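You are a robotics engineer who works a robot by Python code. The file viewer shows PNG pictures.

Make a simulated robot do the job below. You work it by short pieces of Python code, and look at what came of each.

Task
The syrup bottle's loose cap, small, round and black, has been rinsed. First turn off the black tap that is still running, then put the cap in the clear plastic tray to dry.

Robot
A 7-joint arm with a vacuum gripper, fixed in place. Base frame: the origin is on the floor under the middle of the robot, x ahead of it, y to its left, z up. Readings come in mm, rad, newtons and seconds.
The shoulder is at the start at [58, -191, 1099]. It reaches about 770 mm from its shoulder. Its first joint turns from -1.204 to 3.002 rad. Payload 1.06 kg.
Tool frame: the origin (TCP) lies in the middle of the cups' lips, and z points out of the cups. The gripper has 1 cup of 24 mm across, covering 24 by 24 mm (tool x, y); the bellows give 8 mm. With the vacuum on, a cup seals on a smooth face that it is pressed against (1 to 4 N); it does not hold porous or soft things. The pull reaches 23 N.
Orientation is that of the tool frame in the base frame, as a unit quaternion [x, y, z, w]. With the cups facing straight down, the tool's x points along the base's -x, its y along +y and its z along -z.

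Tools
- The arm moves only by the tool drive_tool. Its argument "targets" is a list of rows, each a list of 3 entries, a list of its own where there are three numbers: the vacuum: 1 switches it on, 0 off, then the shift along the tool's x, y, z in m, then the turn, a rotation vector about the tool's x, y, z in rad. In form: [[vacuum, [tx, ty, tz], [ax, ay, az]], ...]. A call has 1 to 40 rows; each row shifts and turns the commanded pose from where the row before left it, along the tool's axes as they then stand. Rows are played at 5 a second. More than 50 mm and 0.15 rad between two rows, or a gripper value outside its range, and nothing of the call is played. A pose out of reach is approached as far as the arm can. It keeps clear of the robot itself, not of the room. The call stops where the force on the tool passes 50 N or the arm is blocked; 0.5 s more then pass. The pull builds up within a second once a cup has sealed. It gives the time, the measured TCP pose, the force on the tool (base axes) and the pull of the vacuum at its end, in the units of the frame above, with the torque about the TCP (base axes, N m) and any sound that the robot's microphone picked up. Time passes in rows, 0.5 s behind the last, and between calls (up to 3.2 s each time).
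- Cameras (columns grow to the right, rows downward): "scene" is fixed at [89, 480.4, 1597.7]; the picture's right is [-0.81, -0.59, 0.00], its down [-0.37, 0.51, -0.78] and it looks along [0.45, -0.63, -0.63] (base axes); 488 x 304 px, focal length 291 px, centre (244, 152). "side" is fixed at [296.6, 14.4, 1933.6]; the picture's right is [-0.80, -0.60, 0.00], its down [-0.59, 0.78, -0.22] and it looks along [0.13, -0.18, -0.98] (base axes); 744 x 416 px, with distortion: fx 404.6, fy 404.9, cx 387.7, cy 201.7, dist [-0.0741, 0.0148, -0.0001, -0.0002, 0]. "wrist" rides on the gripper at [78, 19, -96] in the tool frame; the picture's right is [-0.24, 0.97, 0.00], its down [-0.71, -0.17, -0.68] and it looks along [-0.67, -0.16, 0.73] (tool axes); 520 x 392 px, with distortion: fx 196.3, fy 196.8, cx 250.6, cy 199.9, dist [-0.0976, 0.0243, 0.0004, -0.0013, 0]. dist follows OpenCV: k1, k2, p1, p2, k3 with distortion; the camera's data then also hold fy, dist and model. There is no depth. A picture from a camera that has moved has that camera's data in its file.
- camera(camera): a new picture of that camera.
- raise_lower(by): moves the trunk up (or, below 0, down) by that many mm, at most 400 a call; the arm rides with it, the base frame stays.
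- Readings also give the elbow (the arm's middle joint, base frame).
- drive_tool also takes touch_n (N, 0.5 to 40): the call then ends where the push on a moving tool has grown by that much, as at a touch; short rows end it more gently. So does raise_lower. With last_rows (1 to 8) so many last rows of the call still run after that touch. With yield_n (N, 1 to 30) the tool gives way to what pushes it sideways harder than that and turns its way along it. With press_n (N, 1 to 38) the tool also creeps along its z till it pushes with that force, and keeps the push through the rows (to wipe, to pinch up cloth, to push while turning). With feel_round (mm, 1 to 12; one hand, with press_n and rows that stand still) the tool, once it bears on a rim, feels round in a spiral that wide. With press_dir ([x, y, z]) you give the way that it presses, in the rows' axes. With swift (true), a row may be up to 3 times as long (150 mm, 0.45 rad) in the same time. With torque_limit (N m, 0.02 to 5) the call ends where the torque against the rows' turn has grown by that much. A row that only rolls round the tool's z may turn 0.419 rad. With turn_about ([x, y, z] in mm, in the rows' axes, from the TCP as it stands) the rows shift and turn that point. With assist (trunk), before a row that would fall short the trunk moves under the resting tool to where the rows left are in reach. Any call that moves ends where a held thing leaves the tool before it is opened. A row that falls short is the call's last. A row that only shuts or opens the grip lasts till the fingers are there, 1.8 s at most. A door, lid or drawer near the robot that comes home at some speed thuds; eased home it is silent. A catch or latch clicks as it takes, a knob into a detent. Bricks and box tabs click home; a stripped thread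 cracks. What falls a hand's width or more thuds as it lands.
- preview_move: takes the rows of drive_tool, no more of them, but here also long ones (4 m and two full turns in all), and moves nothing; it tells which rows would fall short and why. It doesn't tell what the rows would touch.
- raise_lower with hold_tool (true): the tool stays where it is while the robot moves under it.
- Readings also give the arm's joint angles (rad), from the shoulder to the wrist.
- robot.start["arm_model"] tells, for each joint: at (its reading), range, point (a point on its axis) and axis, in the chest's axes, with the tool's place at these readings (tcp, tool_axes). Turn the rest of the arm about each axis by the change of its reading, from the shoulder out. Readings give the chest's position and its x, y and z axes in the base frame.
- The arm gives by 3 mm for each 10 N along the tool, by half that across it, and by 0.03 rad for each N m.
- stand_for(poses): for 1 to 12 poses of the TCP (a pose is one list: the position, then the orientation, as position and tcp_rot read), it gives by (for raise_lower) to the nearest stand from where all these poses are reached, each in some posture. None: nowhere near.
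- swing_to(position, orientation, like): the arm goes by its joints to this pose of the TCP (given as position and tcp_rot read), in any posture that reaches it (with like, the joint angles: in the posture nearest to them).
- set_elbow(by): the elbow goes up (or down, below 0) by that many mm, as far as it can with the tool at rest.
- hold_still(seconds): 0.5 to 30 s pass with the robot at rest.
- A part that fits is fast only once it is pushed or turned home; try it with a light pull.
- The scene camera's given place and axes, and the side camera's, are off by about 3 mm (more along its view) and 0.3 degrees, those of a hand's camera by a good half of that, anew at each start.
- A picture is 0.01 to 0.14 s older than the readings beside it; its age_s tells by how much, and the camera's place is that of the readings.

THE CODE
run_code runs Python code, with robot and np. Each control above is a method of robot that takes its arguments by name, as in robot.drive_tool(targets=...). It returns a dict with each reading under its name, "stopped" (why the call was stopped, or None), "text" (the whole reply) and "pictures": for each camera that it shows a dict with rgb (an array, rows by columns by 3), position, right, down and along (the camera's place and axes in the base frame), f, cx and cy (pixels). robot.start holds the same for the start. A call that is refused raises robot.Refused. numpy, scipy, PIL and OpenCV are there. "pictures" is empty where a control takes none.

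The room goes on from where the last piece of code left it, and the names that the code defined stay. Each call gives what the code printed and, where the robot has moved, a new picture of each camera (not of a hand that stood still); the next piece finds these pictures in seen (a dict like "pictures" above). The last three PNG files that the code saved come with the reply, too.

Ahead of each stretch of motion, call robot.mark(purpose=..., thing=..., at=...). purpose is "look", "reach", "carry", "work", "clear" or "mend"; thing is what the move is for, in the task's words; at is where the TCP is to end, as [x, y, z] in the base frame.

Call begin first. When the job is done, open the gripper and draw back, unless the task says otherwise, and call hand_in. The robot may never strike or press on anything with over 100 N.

Request:
begin()

```text
The code runs in /workdir/runs/start0.
clock: 0.0
position: [325.4, -444.9, 1303.1]
tcp_rot: [0.0, 1.0, -0.001, 0.001]
force: [0.6, 0.4, -0.2]
moment: [-0.01, -0.04, -0.02]
pull: 0.2
joint angles: [2.96, -0.037, 1.353, 1.215, 0.684, 2.011, 1.639]
elbow: [233.2, -210.3, 1344.4]
trunk travel left (down, up): [-392.0, 100.0]
chest position: [40.8, 1.1, 1108.5]
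chest axes: [[0.9, -0.0002, -0.4358], [0.0002, 1.0, 0.0], [0.4358, -0.0001, 0.9]]
at 0 s; pictures: scene, wrist, side
```

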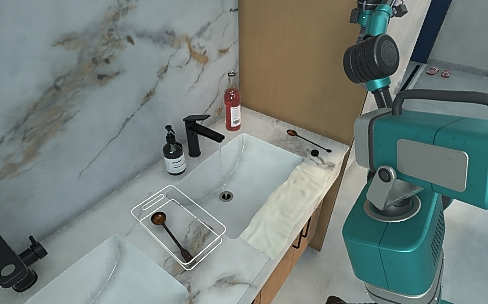

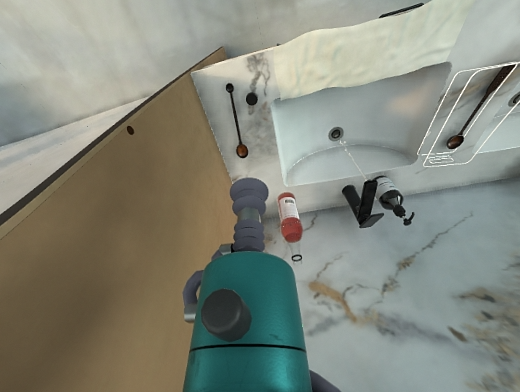

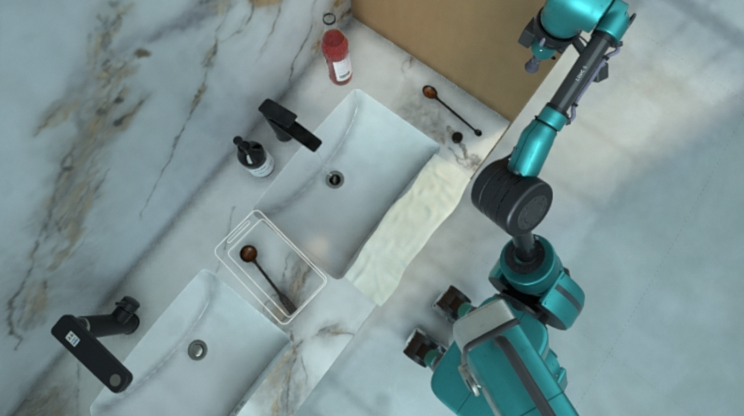

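```python
from PIL import Image
import cv2
s=robot.start
print({k:v for k,v in s.items() if k not in('pictures',)})
P=s['pictures']
for k,p in P.items():
    print(k,{a:b for a,b in p.items() if a!='rgb'},p['rgb'].shape)
def crop(p,box,sc,name):
    im=Image.fromarray(p['rgb']).crop(box)
    im=im.resize((im.width*sc,im.height*sc),Image.BICUBIC); im.save(name)
crop(P['scene'],(120,60,360,280),5,'a.png')
crop(P['side'],(200,0,520,340),4,'b.png')
crop(P['wrist'],(200,40,520,280),4,'c.png')
```

```text
{'stopped': None, 'text': 'clock: 0.0\nposition: [325.4, -444.9, 1303.1]\ntcp_rot: [0.0, 1.0, -0.001, 0.001]\nforce: [0.6, 0.4, -0.2]\nmoment: [-0.01, -0.04, -0.02]\npull: 0.2\njoint angles: [2.96, -0.037, 1.353, 1.215, 0.684, 2.011, 1.639]\nelbow: [233.2, -210.3, 1344.4]\ntrunk travel left (down, up): [-392.0, 100.0]\nchest position: [40.8, 1.1, 1108.5]\nchest axes: [[0.9, -0.0002, -0.4358], [0.0002, 1.0, 0.0], [0.4358, -0.0001, 0.9]]', 'clock': 0.0, 'position': [325.4, -444.9, 1303.1], 'tcp_rot': [0.0, 1.0, -0.001, 0.001], 'force': [0.6, 0.4, -0.2], 'moment': [-0.01, -0.04, -0.02], 'pull': 0.2, 'joint angles': [2.96, -0.037, 1.353, 1.215, 0.684, 2.011, 1.639], 'elbow': [233.2, -210.3, 1344.4], 'trunk travel left (down, up)': [-392.0, 100.0], 'chest position': [40.8, 1.1, 1108.5], 'chest axes': [[0.9, -0.0002, -0.4358], [0.0002, 1.0, 0.0], [0.4358, -0.0001, 0.9]], 'arm_model': {'at': [2.96008, -0.03648, 1.35246, 1.21527, 0.68487, 2.00992, 1.63974], 'range': [[-1.15192, 2.96706], [-0.40143, 2.56563], [-2.56563, 2.56563], [0.03491, 2.51327], [-2.86234, 2.86234], [-2.00713, 2.00713], [-3.00197, 3.00197]], 'point': [[20.0, -124.4, 0.0], [20.0, -191.4, 0.0], [36.3, -188.1, 88.9], [68.5, -208.5, 298.6], [63.8, -278.1, 361.0], [92.3, -444.7, 464.8], [116.3, -444.9, 415.3]], 'axis':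 [[0.0, -1.0, 0.0], [0.9836, 0.0, -0.1806], [0.1805, 0.0364, 0.9829], [0.9616, -0.2164, -0.1685], [-0.1308, -0.9019, 0.4117], [0.8973, 0.0689, 0.436], [0.4372, -0.0025, -0.8993]], 'slides': [False, False, False, False, False, False, False], 'tcp': [172.3, -445.2, 300.2], 'tool_axes': [[-0.8994, -0.0001, -0.4372], [0.001, 1.0, -0.0023], [0.4372, -0.0025, -0.8993]]}}
scene {'position': array([  89. ,  480.4, 1597.7]), 'right': array([-0.8105, -0.5857,  0.    ]), 'down': array([-0.3694,  0.5112, -0.776 ]), 'along': array([ 0.4545, -0.629 , -0.6307]), 'f': 290.8, 'cx': 244.0, 'cy': 152.0, 'age_s': 0.08} (304, 488, 3)
wrist {'position': array([ 246.7, -427.3, 1397.7]), 'right': array([ 0.2352,  0.9719, -0.0023]), 'down': array([ 0.7085, -0.1698,  0.6849]), 'along': array([ 0.6653, -0.1628, -0.7286]), 'f': 196.3, 'cx': 250.6, 'cy': 199.9, 'fy': 196.8, 'dist': array([-0.0976,  0.0243,  0.0004, -0.0013,  0.    ]), 'model': 'radial', 'age_s': 0.077} (392, 520, 3)
side {'position': array([ 296.6,   14.4, 1933.6]), 'right': array([-0.7975, -0.6033,  0.    ]), 'down': array([-0.5884,  0.7779, -0.2206]), 'along': array([ 0.1331, -0.1759, -0.9754]), 'f': 404.6, 'cx': 387.7, 'cy': 201.7, 'fy': 404.9, 'dist': array([-0.0741,  0.0148, -0.0001, -0.0002,  0.    ]), 'model': 'radial', 'age_s': 0.088} (416, 744, 3)
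at 0 s; pictures: a.png, b.png, c.png
```

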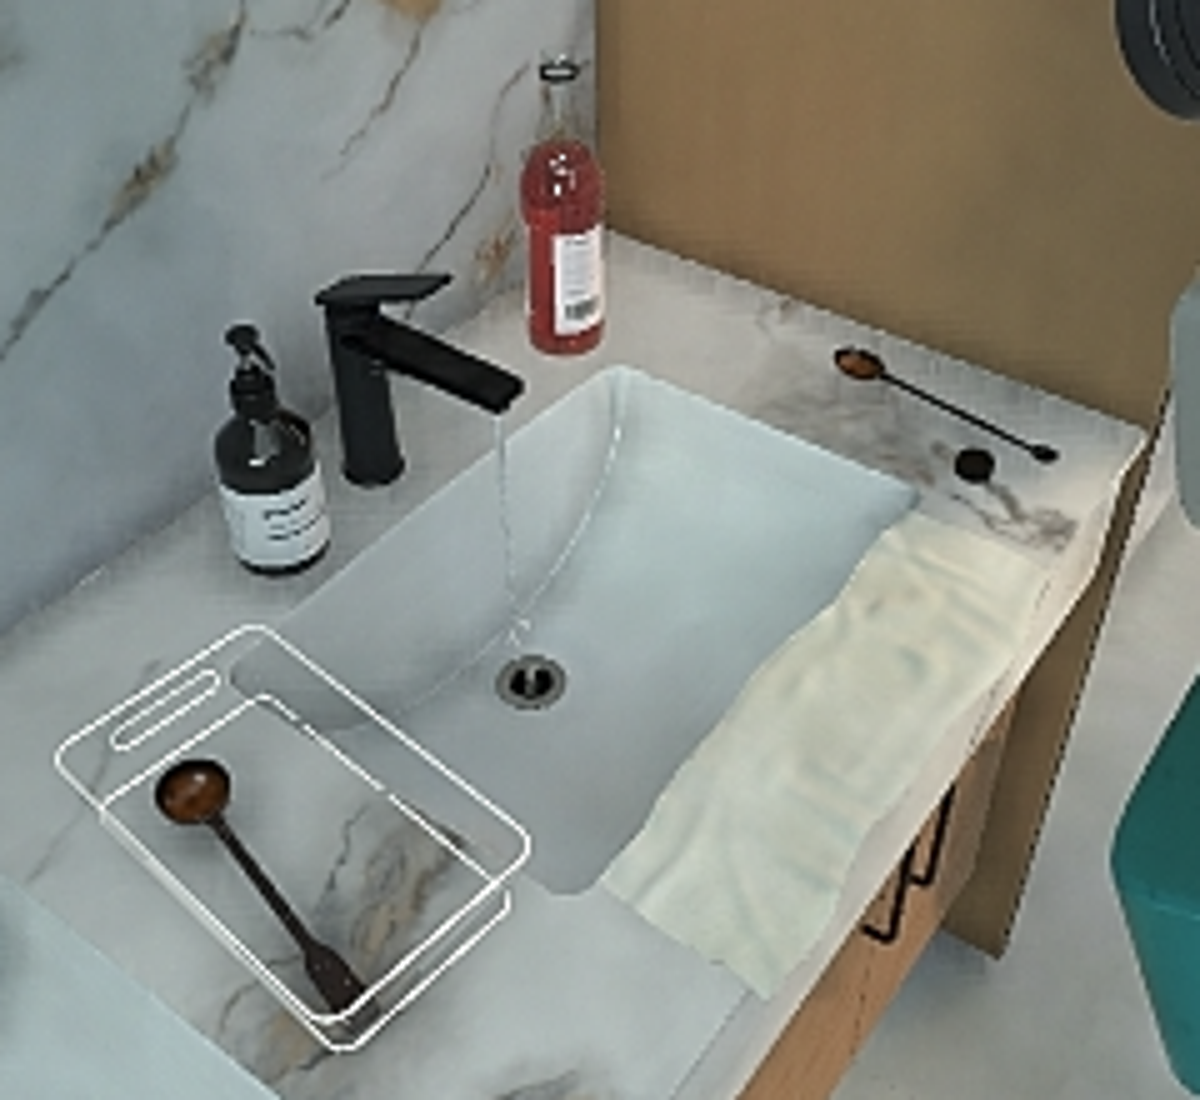

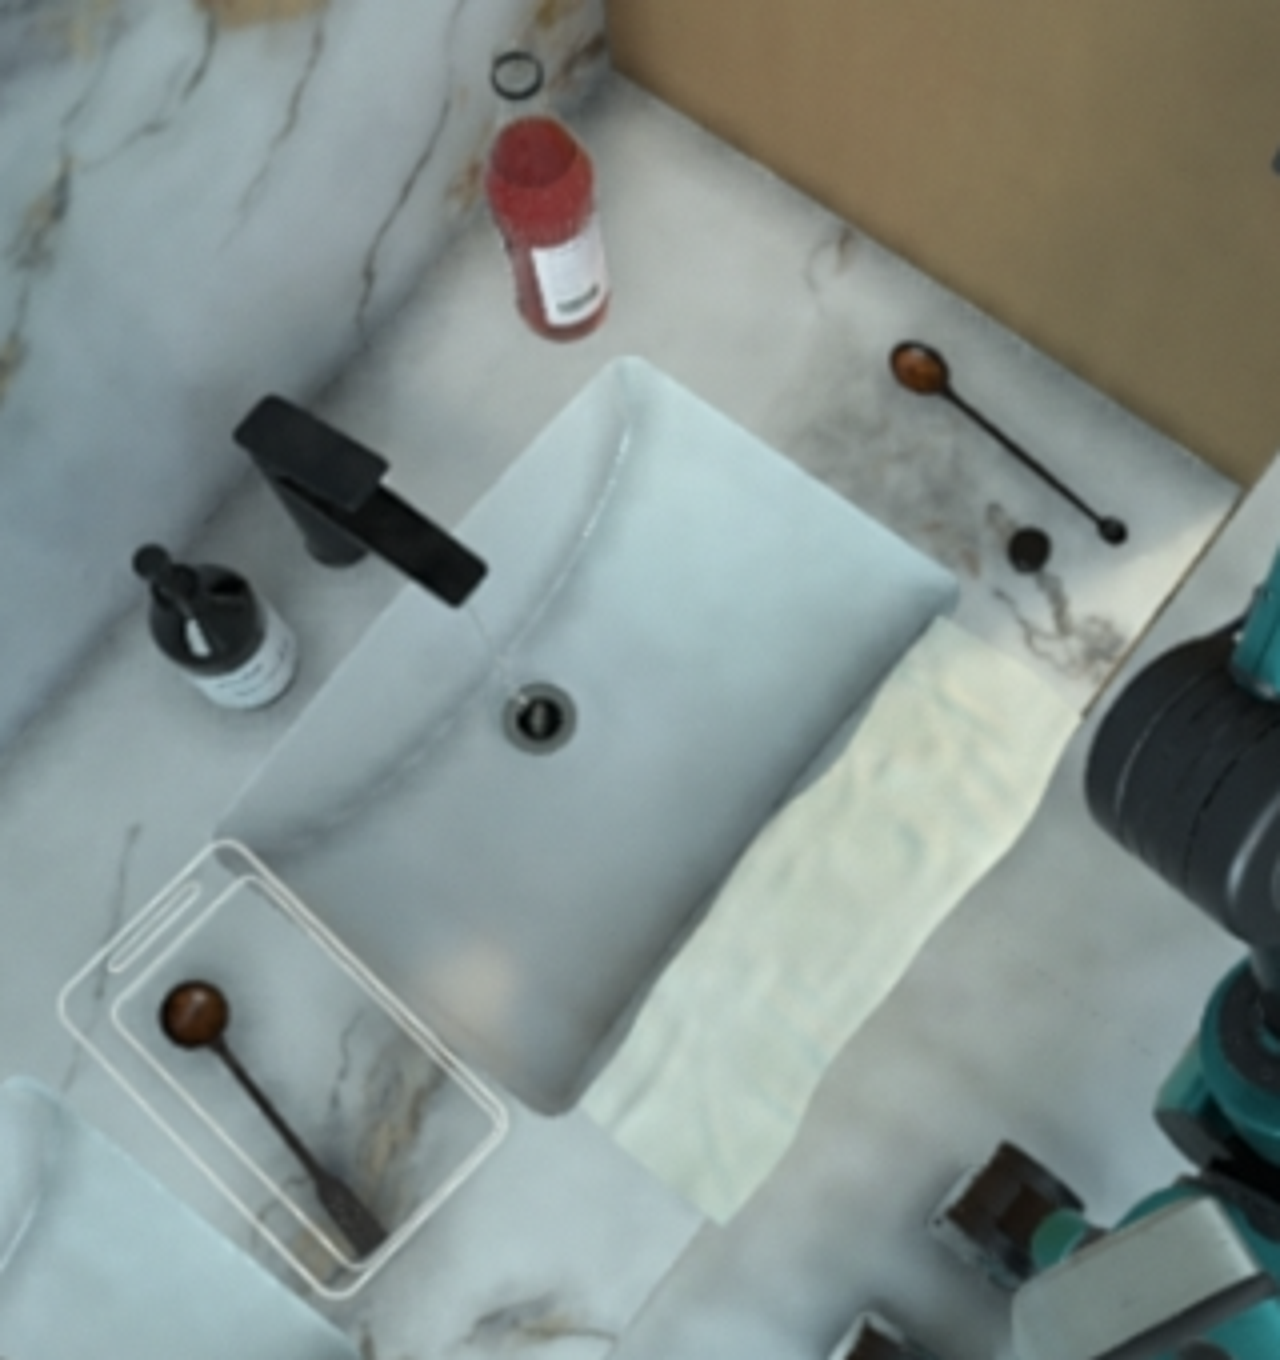

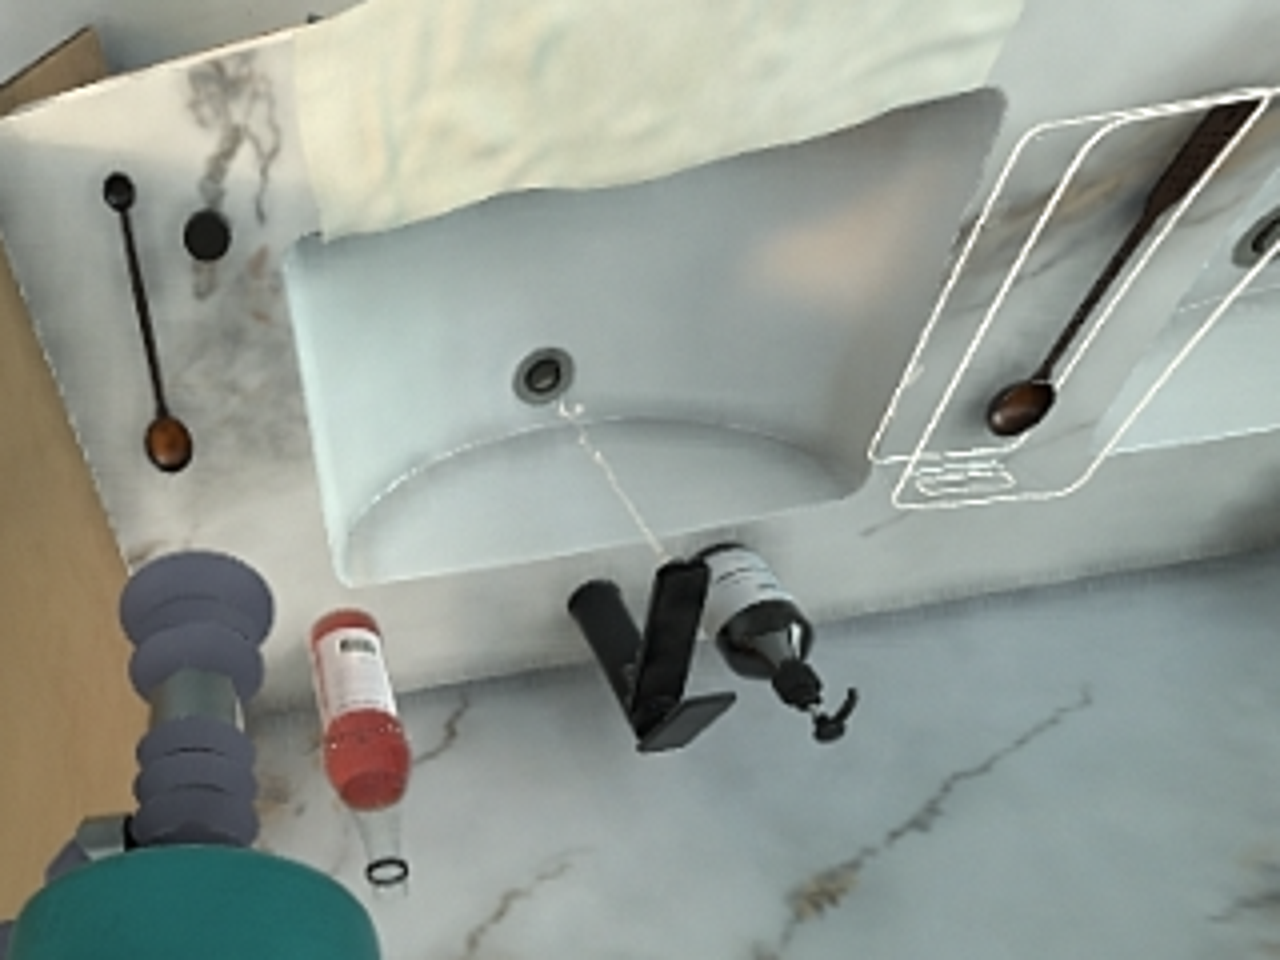

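```python
from scipy.spatial.transform import Rotation as Rot
def K(p): return np.array([[p['f'],0,p['cx']],[0,p.get('fy',p['f']),p['cy']],[0,0,1.]])
def D(p): return np.array(p.get('dist',np.zeros(5)),float)
def RC(p): return np.array([p['right'],p['down'],p['along']])
def ray(p,u,v):
    n=cv2.undistortPointsIter(np.array([[[u,v]]],float),K(p),D(p),None,None,(3,50,1e-9))[0,0]
    d=RC(p).T@np.array([n[0],n[1],1]); return np.array(p['position']),d/np.linalg.norm(d)
def proj(p,X):
    X=np.atleast_2d(np.array(X,float))
    c=(X-p['position'])@RC(p).T
    return cv2.projectPoints(c,np.zeros(3),np.zeros(3),K(p),D(p))[0][:,0,:]
def tri(obs):
    A=np.zeros((3,3));b=np.zeros(3)
    for p,u,v in obs:
        o,d=ray(p,u,v);M=np.eye(3)-np.outer(d,d);A+=M;b+=M@o
    X=np.linalg.solve(A,b)
    return X.round(1),[ (proj(p,X)[0]-[u,v]).round(1) for p,u,v in obs]
def onz(p,u,v,z):
    o,d=ray(p,u,v);return o+d*(z-o[2])/d[2]
from PIL import ImageDraw
def zoom(p,box,sc,name=None,gam=1.0,pts=None,step=10):
    a=(255*(p['rgb']/255.)**gam).astype(np.uint8)
    im=Image.fromarray(a).crop(box)
    im=im.resize((im.width*sc,im.height*sc),Image.BICUBIC)
    d=ImageDraw.Draw(im)
    for x in range(-(-box[0]//step)*step,box[2],step):
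        X=(x-box[0]+.5)*sc; d.line([(X,0),(X,8)],fill='yellow'); d.text((X+2,8),str(x),fill='yellow')
    for y in range(-(-box[1]//step)*step,box[3],step):
        Y=(y-box[1]+.5)*sc; d.line([(0,Y),(8,Y)],fill='yellow'); d.text((10,Y-5),str(y),fill='yellow')
    if pts is not None:
        for u,v in proj(p,pts):
            X=(u-box[0]+.5)*sc;Y=(v-box[1]+.5)*sc; d.ellipse([X-2,Y-2,X+2,Y+2],fill='red')
    if name: im.save(name)
    return im
zoom(P['scene'],(175,105,235,165),16,'a.png',0.55)
zoom(P['side'],(250,90,330,160),14,'b.png',0.55)
zoom(P['wrist'],(335,172,395,236),16,'c.png',0.55)
```

```text
at 0 s; pictures: a.png, b.png, c.png
```

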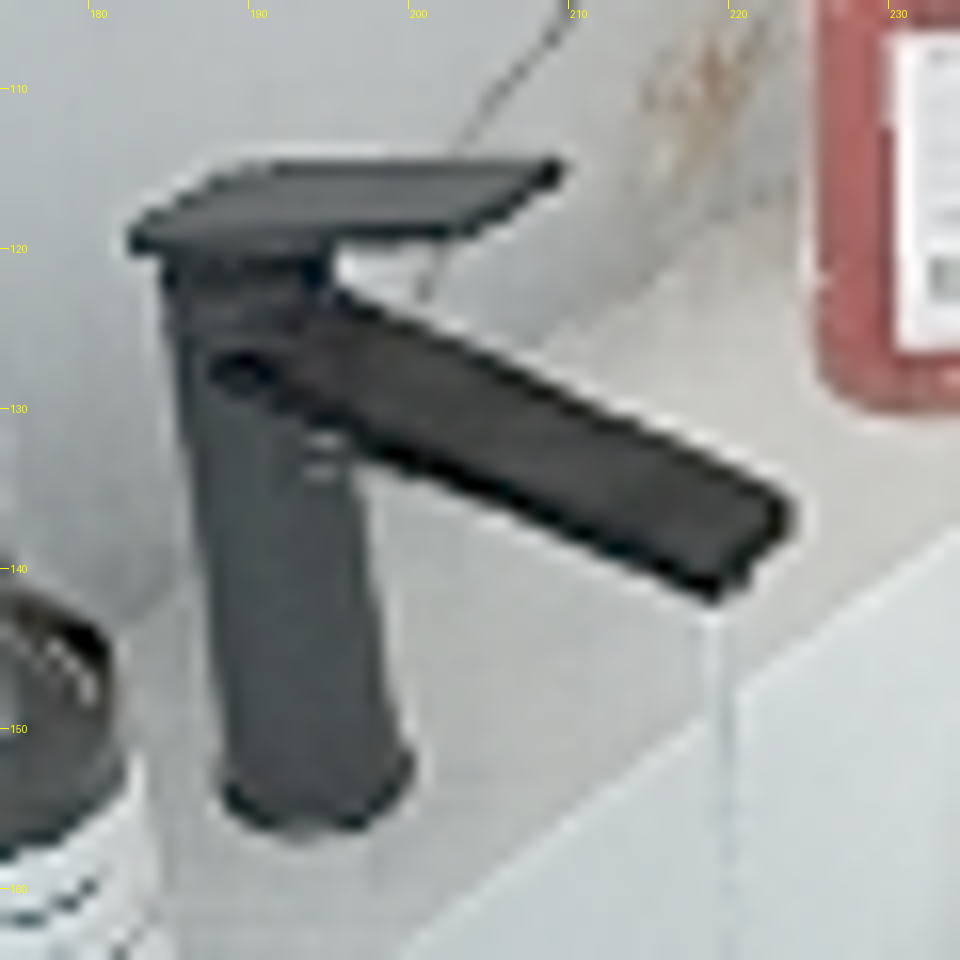

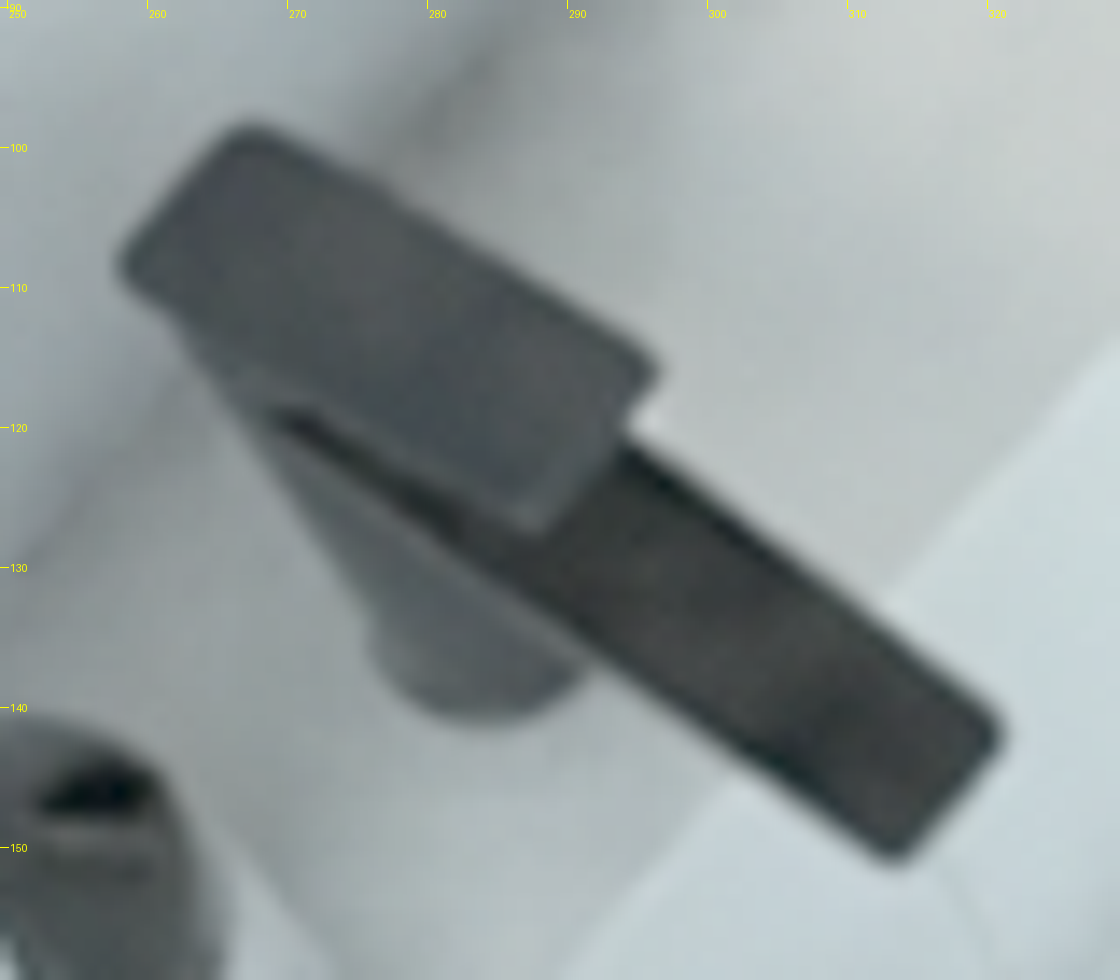

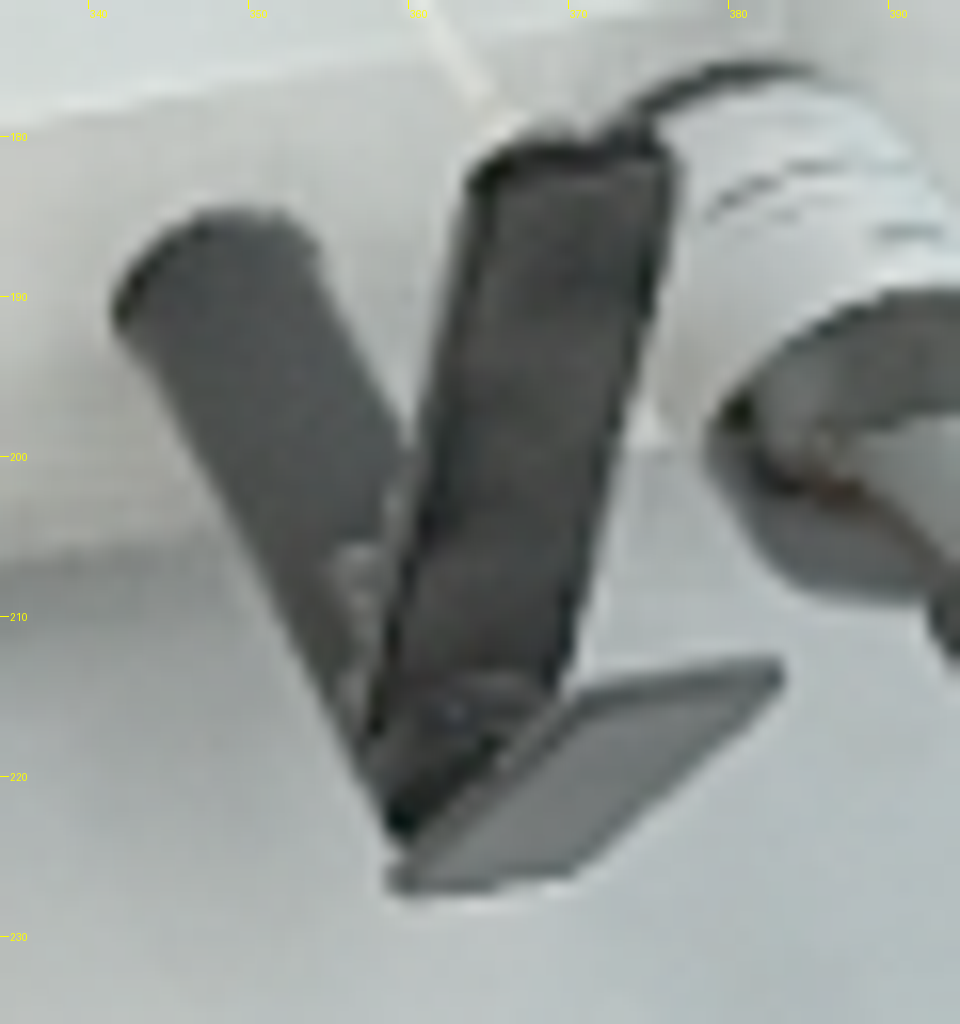

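```python
S,Wd,W=P['scene'],P['side'],P['wrist']
def t3(a,b,c):
    o=[]
    if a:o.append((S,*a))
    if b:o.append((Wd,*b))
    if c:o.append((W,*c))
    return tri(o)
print('lever front -y',t3((210,114.5),(296.5,115.3),(371,215.7)))
print('lever front +y',t3((203.3,118.3),(286.6,126.3),(383.7,214)))
print('lever back -y',t3((189.7,114.6),(267,97.5),(360,227.3)))
print('lever back +y',t3((182.3,118.8),(257,108.5),(370.3,226.2)))
print('spout front -y',t3((224.5,135.5),(321.7,141.3),(365,181.7)))
print('spout front +y',t3((219,140.6),(313,151.5),(376.8,180.8)))
print('drain',t3((226,196),(334.5,179),(335.5,133.3)))
print('cap',t3((314.4,152.7),(456.7,137),(251.3,98.3)))
print('bottle ring',t3((231.3,73.7),(328.7,18.3),(296.5,257.3)))
print('soap top',t3((168,126),(237,140),(406.7,222)))
print('counter corner',t3((348.5,145.5),(510,122),(190,71)))
zoom(S,(280,120,360,180),14,'a.png',0.6)
zoom(Wd,(415,80,515,170),11,'b.png',0.6)
zoom(W,(215,72,285,132),16,'c.png',0.6)
```

```text
lever front -y (array([ 724. , -186. , 1032.1]), [array([0. , 0.3]), array([0.2, 0.1]), array([0. , 0.5])])
lever front +y (array([ 724. , -150. , 1033.8]), [array([0.1, 0.4]), array([ 0.3, -0.1]), array([0.1, 0.6])])
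lever back -y (array([ 834.5, -186.6,  990.7]), [array([-0.1,  0.4]), array([0.7, 0.9]), array([-0.2,  1.1])])
lever back +y (array([ 837.6, -149.5,  989.3]), [array([-0. ,  0.4]), array([0.5, 0.2]), array([0.1, 0.6])])
spout front -y (array([ 657.2, -185.2,  963.2]), [array([0.4, 0.9]), array([0.5, 0.3]), array([0.1, 1.7])])
spout front +y (array([ 657.7, -151. ,  963. ]), [array([-0.1,  0.3]), array([0.6, 0.2]), array([0.1, 0.6])])
drain (array([ 655.8, -172. ,  649.1]), [array([0.3, 0.4]), array([0.5, 0.6]), array([-0.1,  1.1])])
cap (array([ 403.1, -463.7,  821.1]), [array([0.3, 0.2]), array([0.3, 0.2]), array([0.2, 1.1])])
bottle ring (array([ 802.9, -417.2, 1085.2]), [array([0. , 0.4]), array([0.2, 0.2]), array([-0. ,  0.7])])
soap top (array([ 803.9,  -52.7, 1020.8]), [array([0.1, 0.8]), array([0.5, 0.1]), array([0.2, 1.1])])
counter corner (array([ 302.4, -601.2,  818.4]), [array([1. , 0.3]), array([0.5, 0.5]), array([1.1, 2.7])])
at 0 s; pictures: a.png, b.png, c.png
```

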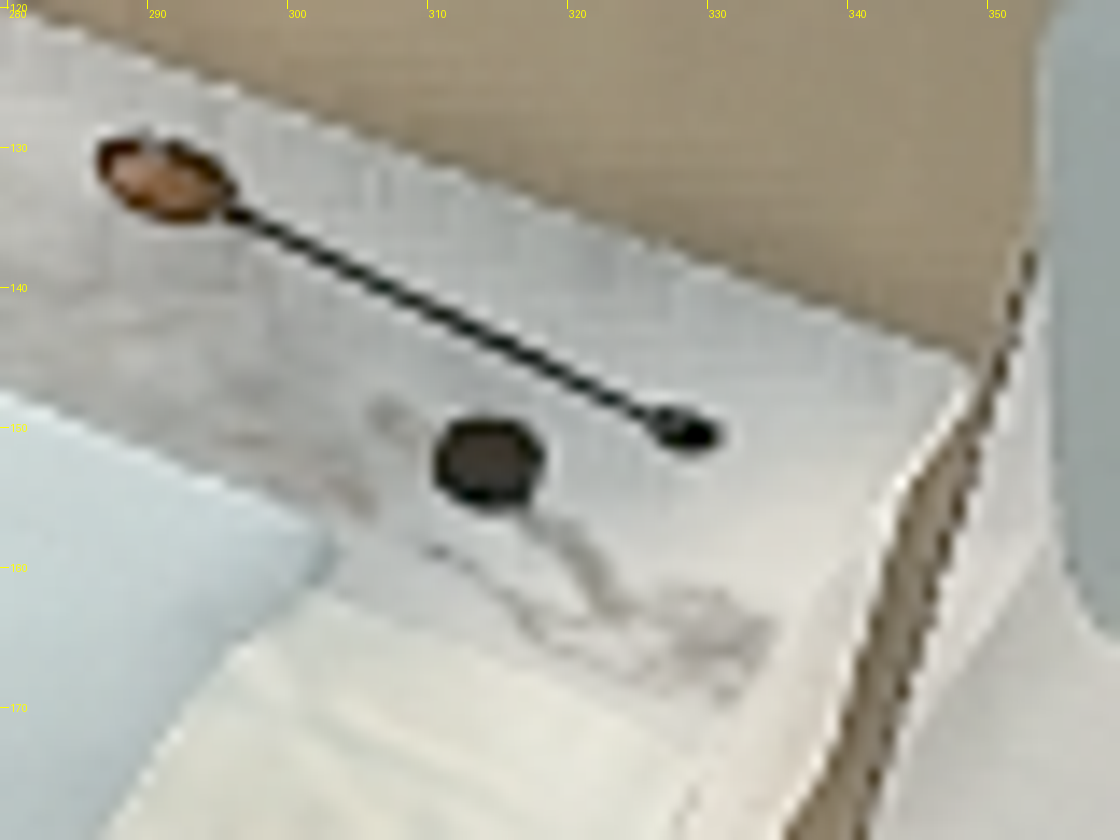

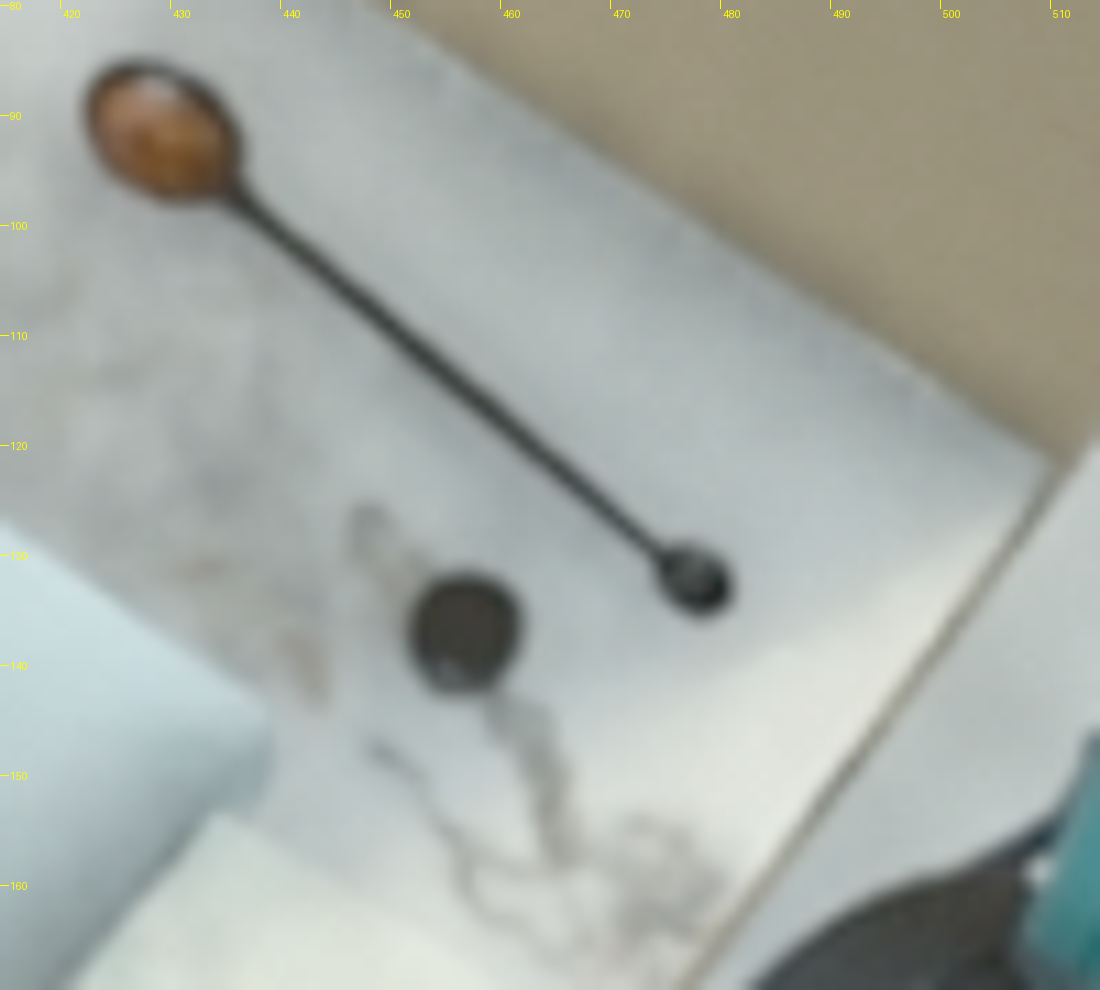

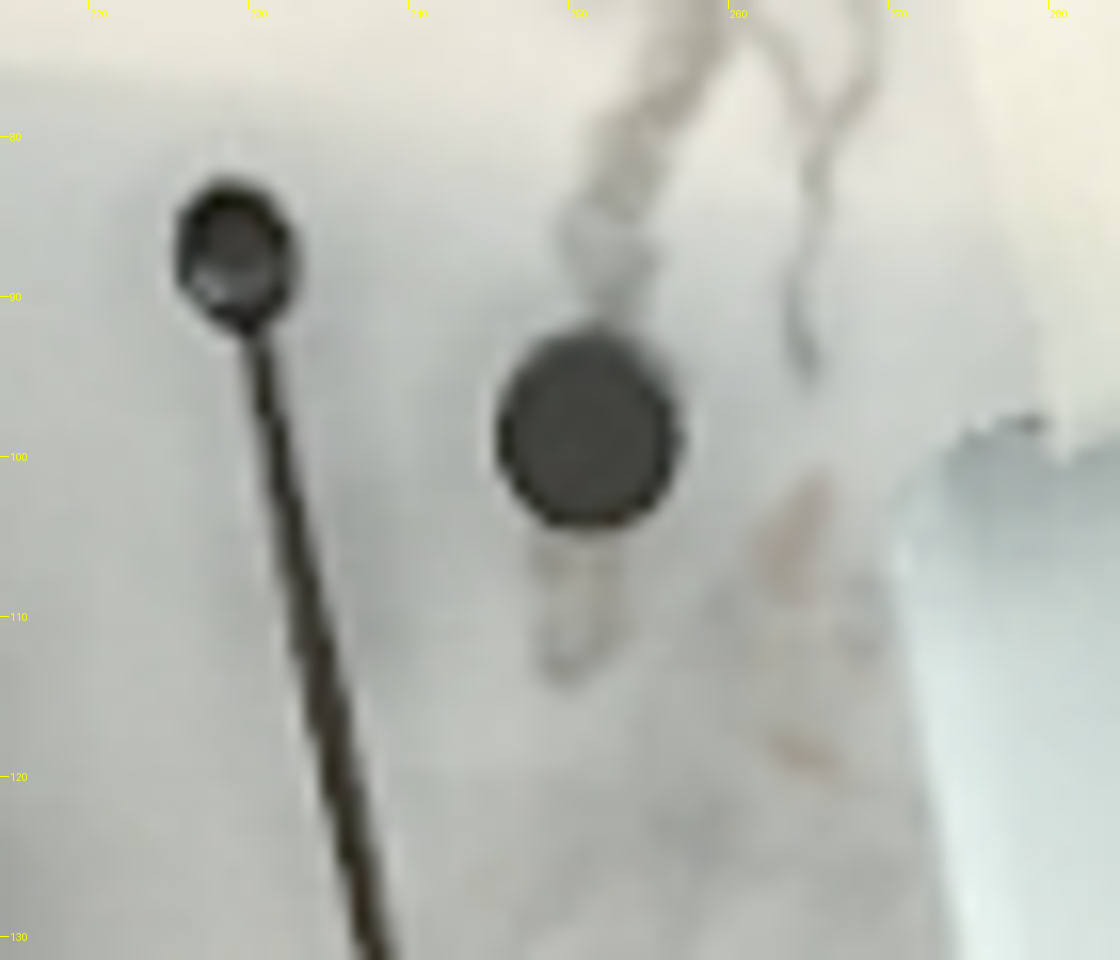

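```python
zoom(S,(125,178,235,278),10,'a.png',0.9)
zoom(Wd,(208,200,338,330),8,'b.png',0.9)
zoom(W,(410,50,520,175),8,'c.png',0.9)
Rdown=Rot.from_quat([0,1,0,0])
def ori(tilt,yaw=0,roll=0):
    # tool z leans toward +x by tilt (deg)
    return Rot.from_euler('z',yaw,degrees=True)*Rot.from_euler('y',-tilt,degrees=True)*Rdown*Rot.from_euler('z',roll,degrees=True)
for t in (0,10,20,30,40):
    q=list(ori(t).as_quat())
    print(t,ori(t).apply([0,0,1]).round(2),robot.stand_for(poses=[[742,-168,1060]+q,[742,-168,990]+q]))
q=list(ori(0).as_quat())
print(robot.stand_for(poses=[[403,-464,825]+q,[403,-464,950]+q]))
```

```text
0 [ 0.  0. -1.] {'stopped': None, 'text': 'by: None', 'by': None, 'pictures': {}}
10 [ 0.17  0.   -0.98] {'stopped': None, 'text': 'by: None', 'by': None, 'pictures': {}}
20 [ 0.34  0.   -0.94] {'stopped': None, 'text': 'by: None', 'by': None, 'pictures': {}}
30 [ 0.5   0.   -0.87] {'stopped': None, 'text': 'by: None', 'by': None, 'pictures': {}}
40 [ 0.64  0.   -0.77] {'stopped': None, 'text': 'by: None', 'by': None, 'pictures': {}}
{'stopped': None, 'text': 'by: 0.0', 'by': 0.0, 'pictures': {}}
at 4 s; pictures: scene, wrist, side, a.png, b.png, c.png
```

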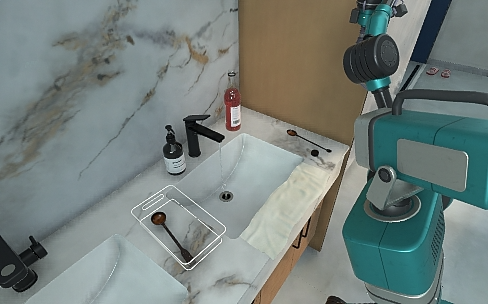

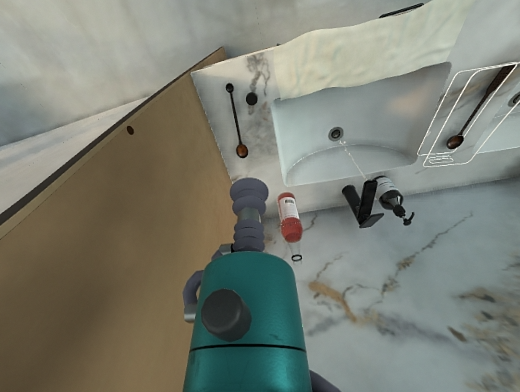

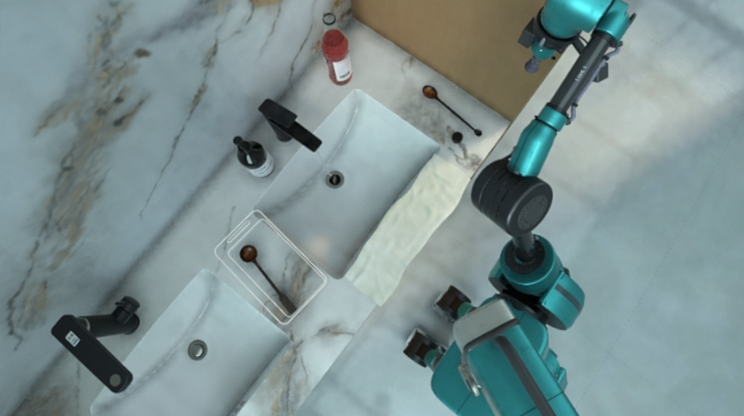

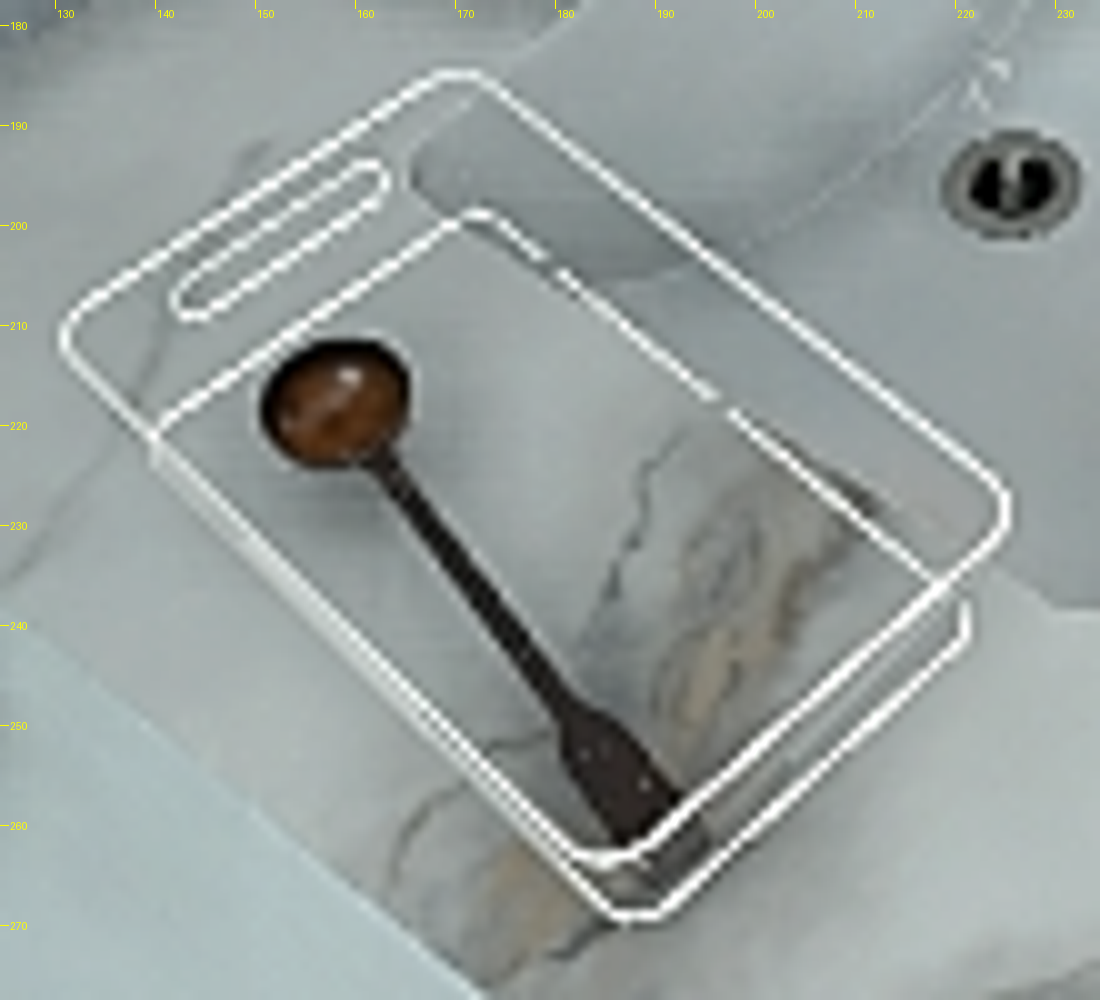

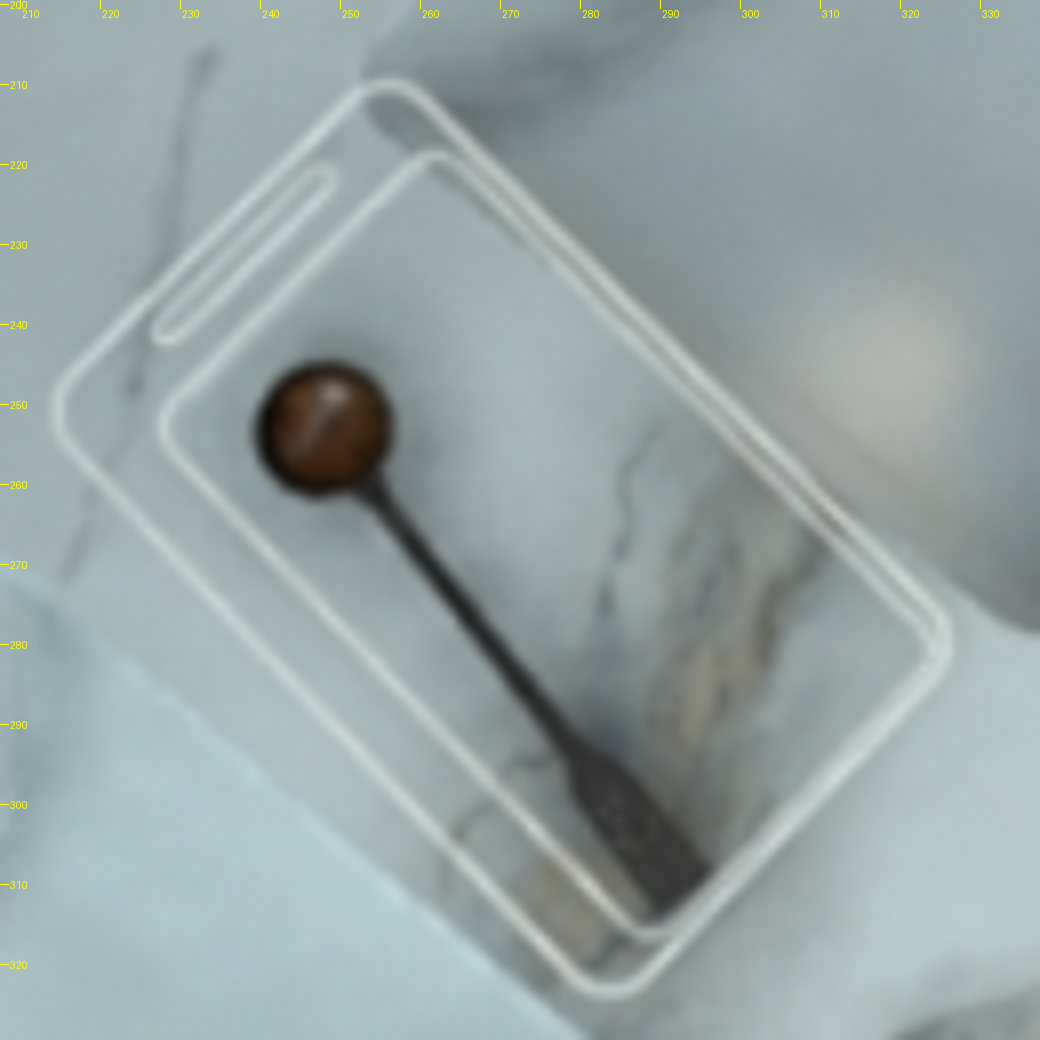

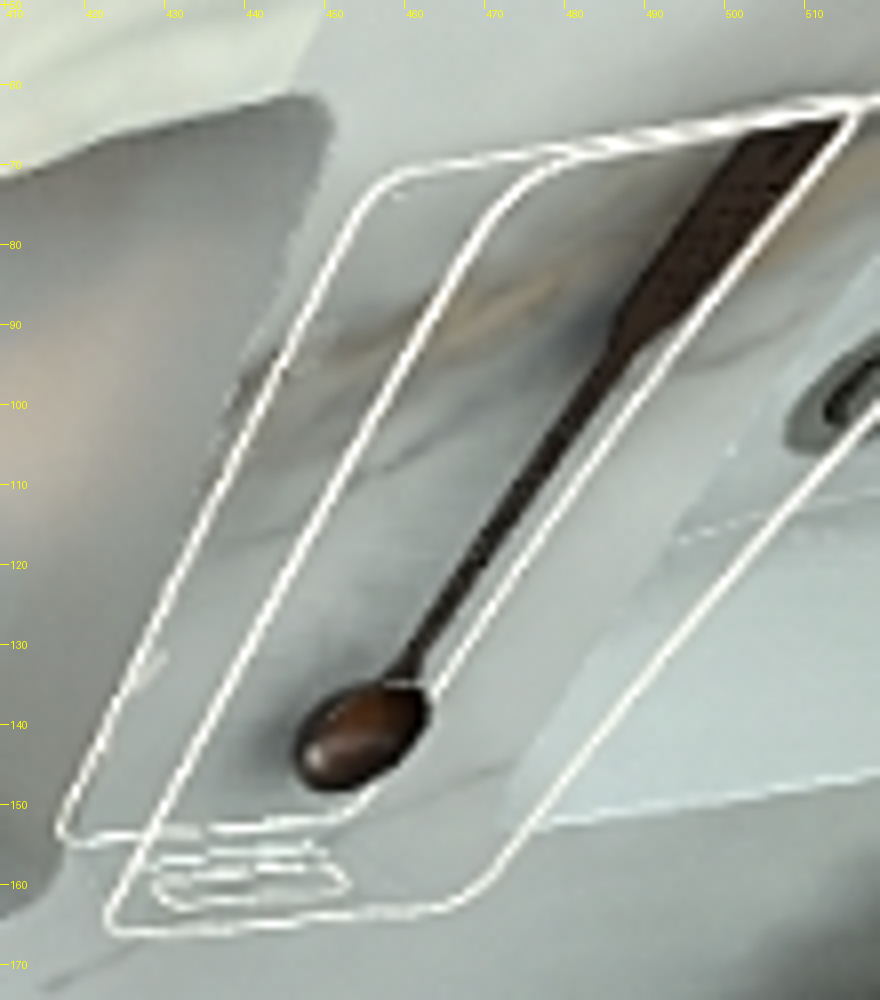

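```python
print('rim far -y',t3((170.5,184.7),(256,210),(423.7,165.3)))
print('rim far +y',t3((130.7,211),(214.6,251),(468,162)))
print('rim near -y',t3((225.2,228.5),(326,280),(475,71.5)))
print('rim near +y',t3((185,263.7),(283.5,323.7),None))
print('bot far -y',t3((172.2,198.7),(262,218.7),(417.5,154.3)))
print('bot far +y',t3((139.7,222),(228,252.5),(453,151.3)))
print('bot near -y',t3((221.3,240),(324,281),(457.3,72)))
print('bot near +y',t3((188,269.3),(288.5,316.3),(517,62.5)))
print('spoon bowl',t3((158,218),(248,253),(454.7,141.3)))
print('spoon neck',t3((181.5,249),(280,294.5),(487.5,93)))
print('small spoon',t3((291.3,132.3),(429.4,91.5),(241.7,150.5)),t3((328.4,150),(477.6,132.2),(229.2,87.5)))
print('vein',t3((307,149),(448,127),(250,112.5)), t3((310,158.7),(448.6,147.4),(265,94.5)))
print('cap',t3((314.4,152.6),(456.8,137),(251.3,98.3)))
print('wall corner',t3((241,105.5),(352.5,18),None))
AM=s['arm_model']
at=np.array(AM['at']);pts=np.array(AM['point']);axs=np.array(AM['axis']);axs/=np.linalg.norm(axs,axis=1)[:,None];rng=np.array(AM['range'])
def fk(q,cp,ca):
    R=np.eye(3);t=np.zeros(3);J=[]
    for i in range(7):
        J.append(R@pts[i]+t)
        Ri=Rot.from_rotvec(axs[i]*(q[i]-at[i])).as_matrix()
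        t=t+R@(pts[i]-Ri@pts[i]);R=R@Ri
    C=np.array(ca).T
    return C@(R@np.array(AM['tcp'])+t)+cp, C@R@np.array(AM['tool_axes']).T, np.array(J)@C.T+cp
cp=np.array(s['chest position']);ca=s['chest axes']
for a in fk(at,cp,ca): print(a.round(2))
```

```text
rim far -y (array([707.9,  55.7, 876. ]), [array([0.2, 0.4]), array([0.4, 0.4]), array([-0.1,  0.9])])
rim far +y (array([725.6, 207.6, 875.1]), [array([0.3, 0. ]), array([-0.2,  0.4]), array([-0.2,  0.3])])
rim near -y (array([442. ,  84.9, 873.9]), [array([0.5, 0.5]), array([0.4, 0.4]), array([-0.5,  1.6])])
rim near +y (array([460.5, 236.1, 874.6]), [array([-0., -0.]), array([0., 0.])])
bot far -y (array([700.3,  66.6, 820. ]), [array([0.3, 0.3]), array([0.1, 0.3]), array([-0.1,  0.6])])
bot far +y (array([715.6, 197.6, 817. ]), [array([ 0.1, -0. ]), array([0. , 0.3]), array([-0.2,  0.2])])
bot near -y (array([452.7,  94.3, 817.5]), [array([0.5, 0.4]), array([0.2, 0.4]), array([-0.4,  1.4])])
bot near +y (array([468.4, 225. , 819.3]), [array([0.3, 0.3]), array([0.6, 0.7]), array([-1.2,  1.9])])
spoon bowl (array([660.4, 161.5, 840.1]), [array([0.4, 0.3]), array([0.3, 0.8]), array([-0.5,  1.1])])
spoon neck (array([523.6, 193.2, 828.9]), [array([0.5, 0.5]), array([0.1, 0.1]), array([-0.1,  0.9])])
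small spoon (array([ 551.7, -532.1,  825.3]), [array([0.2, 0.3]), array([0.2, 0.3]), array([0.1, 0.8])]) (array([ 362.1, -514.1,  821.9]), [array([0.4, 0.3]), array([0.5, 0.1]), array([0.5, 1.2])])
vein (array([ 442.9, -477.2,  813.6]), [array([0.4, 0.3]), array([0.2, 0.2]), array([0.2, 1. ])]) (array([ 403.9, -425.1,  814.4]), [array([0.3, 0.2]), array([0.3, 0.4]), array([0.1, 1.1])])
cap (array([ 403. , -463.6,  821.7]), [array([0.4, 0.3]), array([0.2, 0.2]), array([0.2, 1.1])])
wall corner (array([ 896.8, -601.3,  819.1]), [array([-1. , -0.2]), array([1.7, 0.4])])
[ 326.61 -444.16 1303.59]
[[-1.  0.  0.]
 [ 0.  1. -0.]
 [-0. -0. -1.]]
[[  58.78 -123.3  1099.78]
 [  58.76 -190.3  1099.78]
 [ 112.18 -187.02 1172.69]
 [ 232.54 -207.44 1347.39]
 [ 255.49 -277.05 1405.6 ]
 [ 326.34 -443.66 1486.6 ]
 [ 326.37 -443.86 1431.59]]
at 4 s; pictures: none, as the robot has not moved
```

```python
for e in (0.035,0.2,0.4,0.6,0.8,1.0):
    q=at.copy();q[3]=e;J=fk(q,cp,ca)[2];print(e,np.linalg.norm(J[5]-J[1]).round(1))
for t in (35,40,45,50,55):
    q=list(ori(t).as_quat())
    print(t,robot.stand_for(poses=[[745,-168,1045]+q,[745,-168,995]+q])['by'])
for t in (0,15):
    q=list(ori(t,30).as_quat())
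    print('tray',t,robot.stand_for(poses=[[540,125,830]+q,[540,125,920]+q])['by'])
zoom(Wd,(470,0,660,160),6,'a.png',0.7)
```

```text
0.035 584.6
0.2 589.7
0.4 590.5
0.6 585.5
0.8 574.7
1.0 558.2
35 None
40 None
45 0.0
50 0.0
55 0.0
tray 0 None
tray 15 -100.0
at 7 s; pictures: scene, wrist, side, a.png
```

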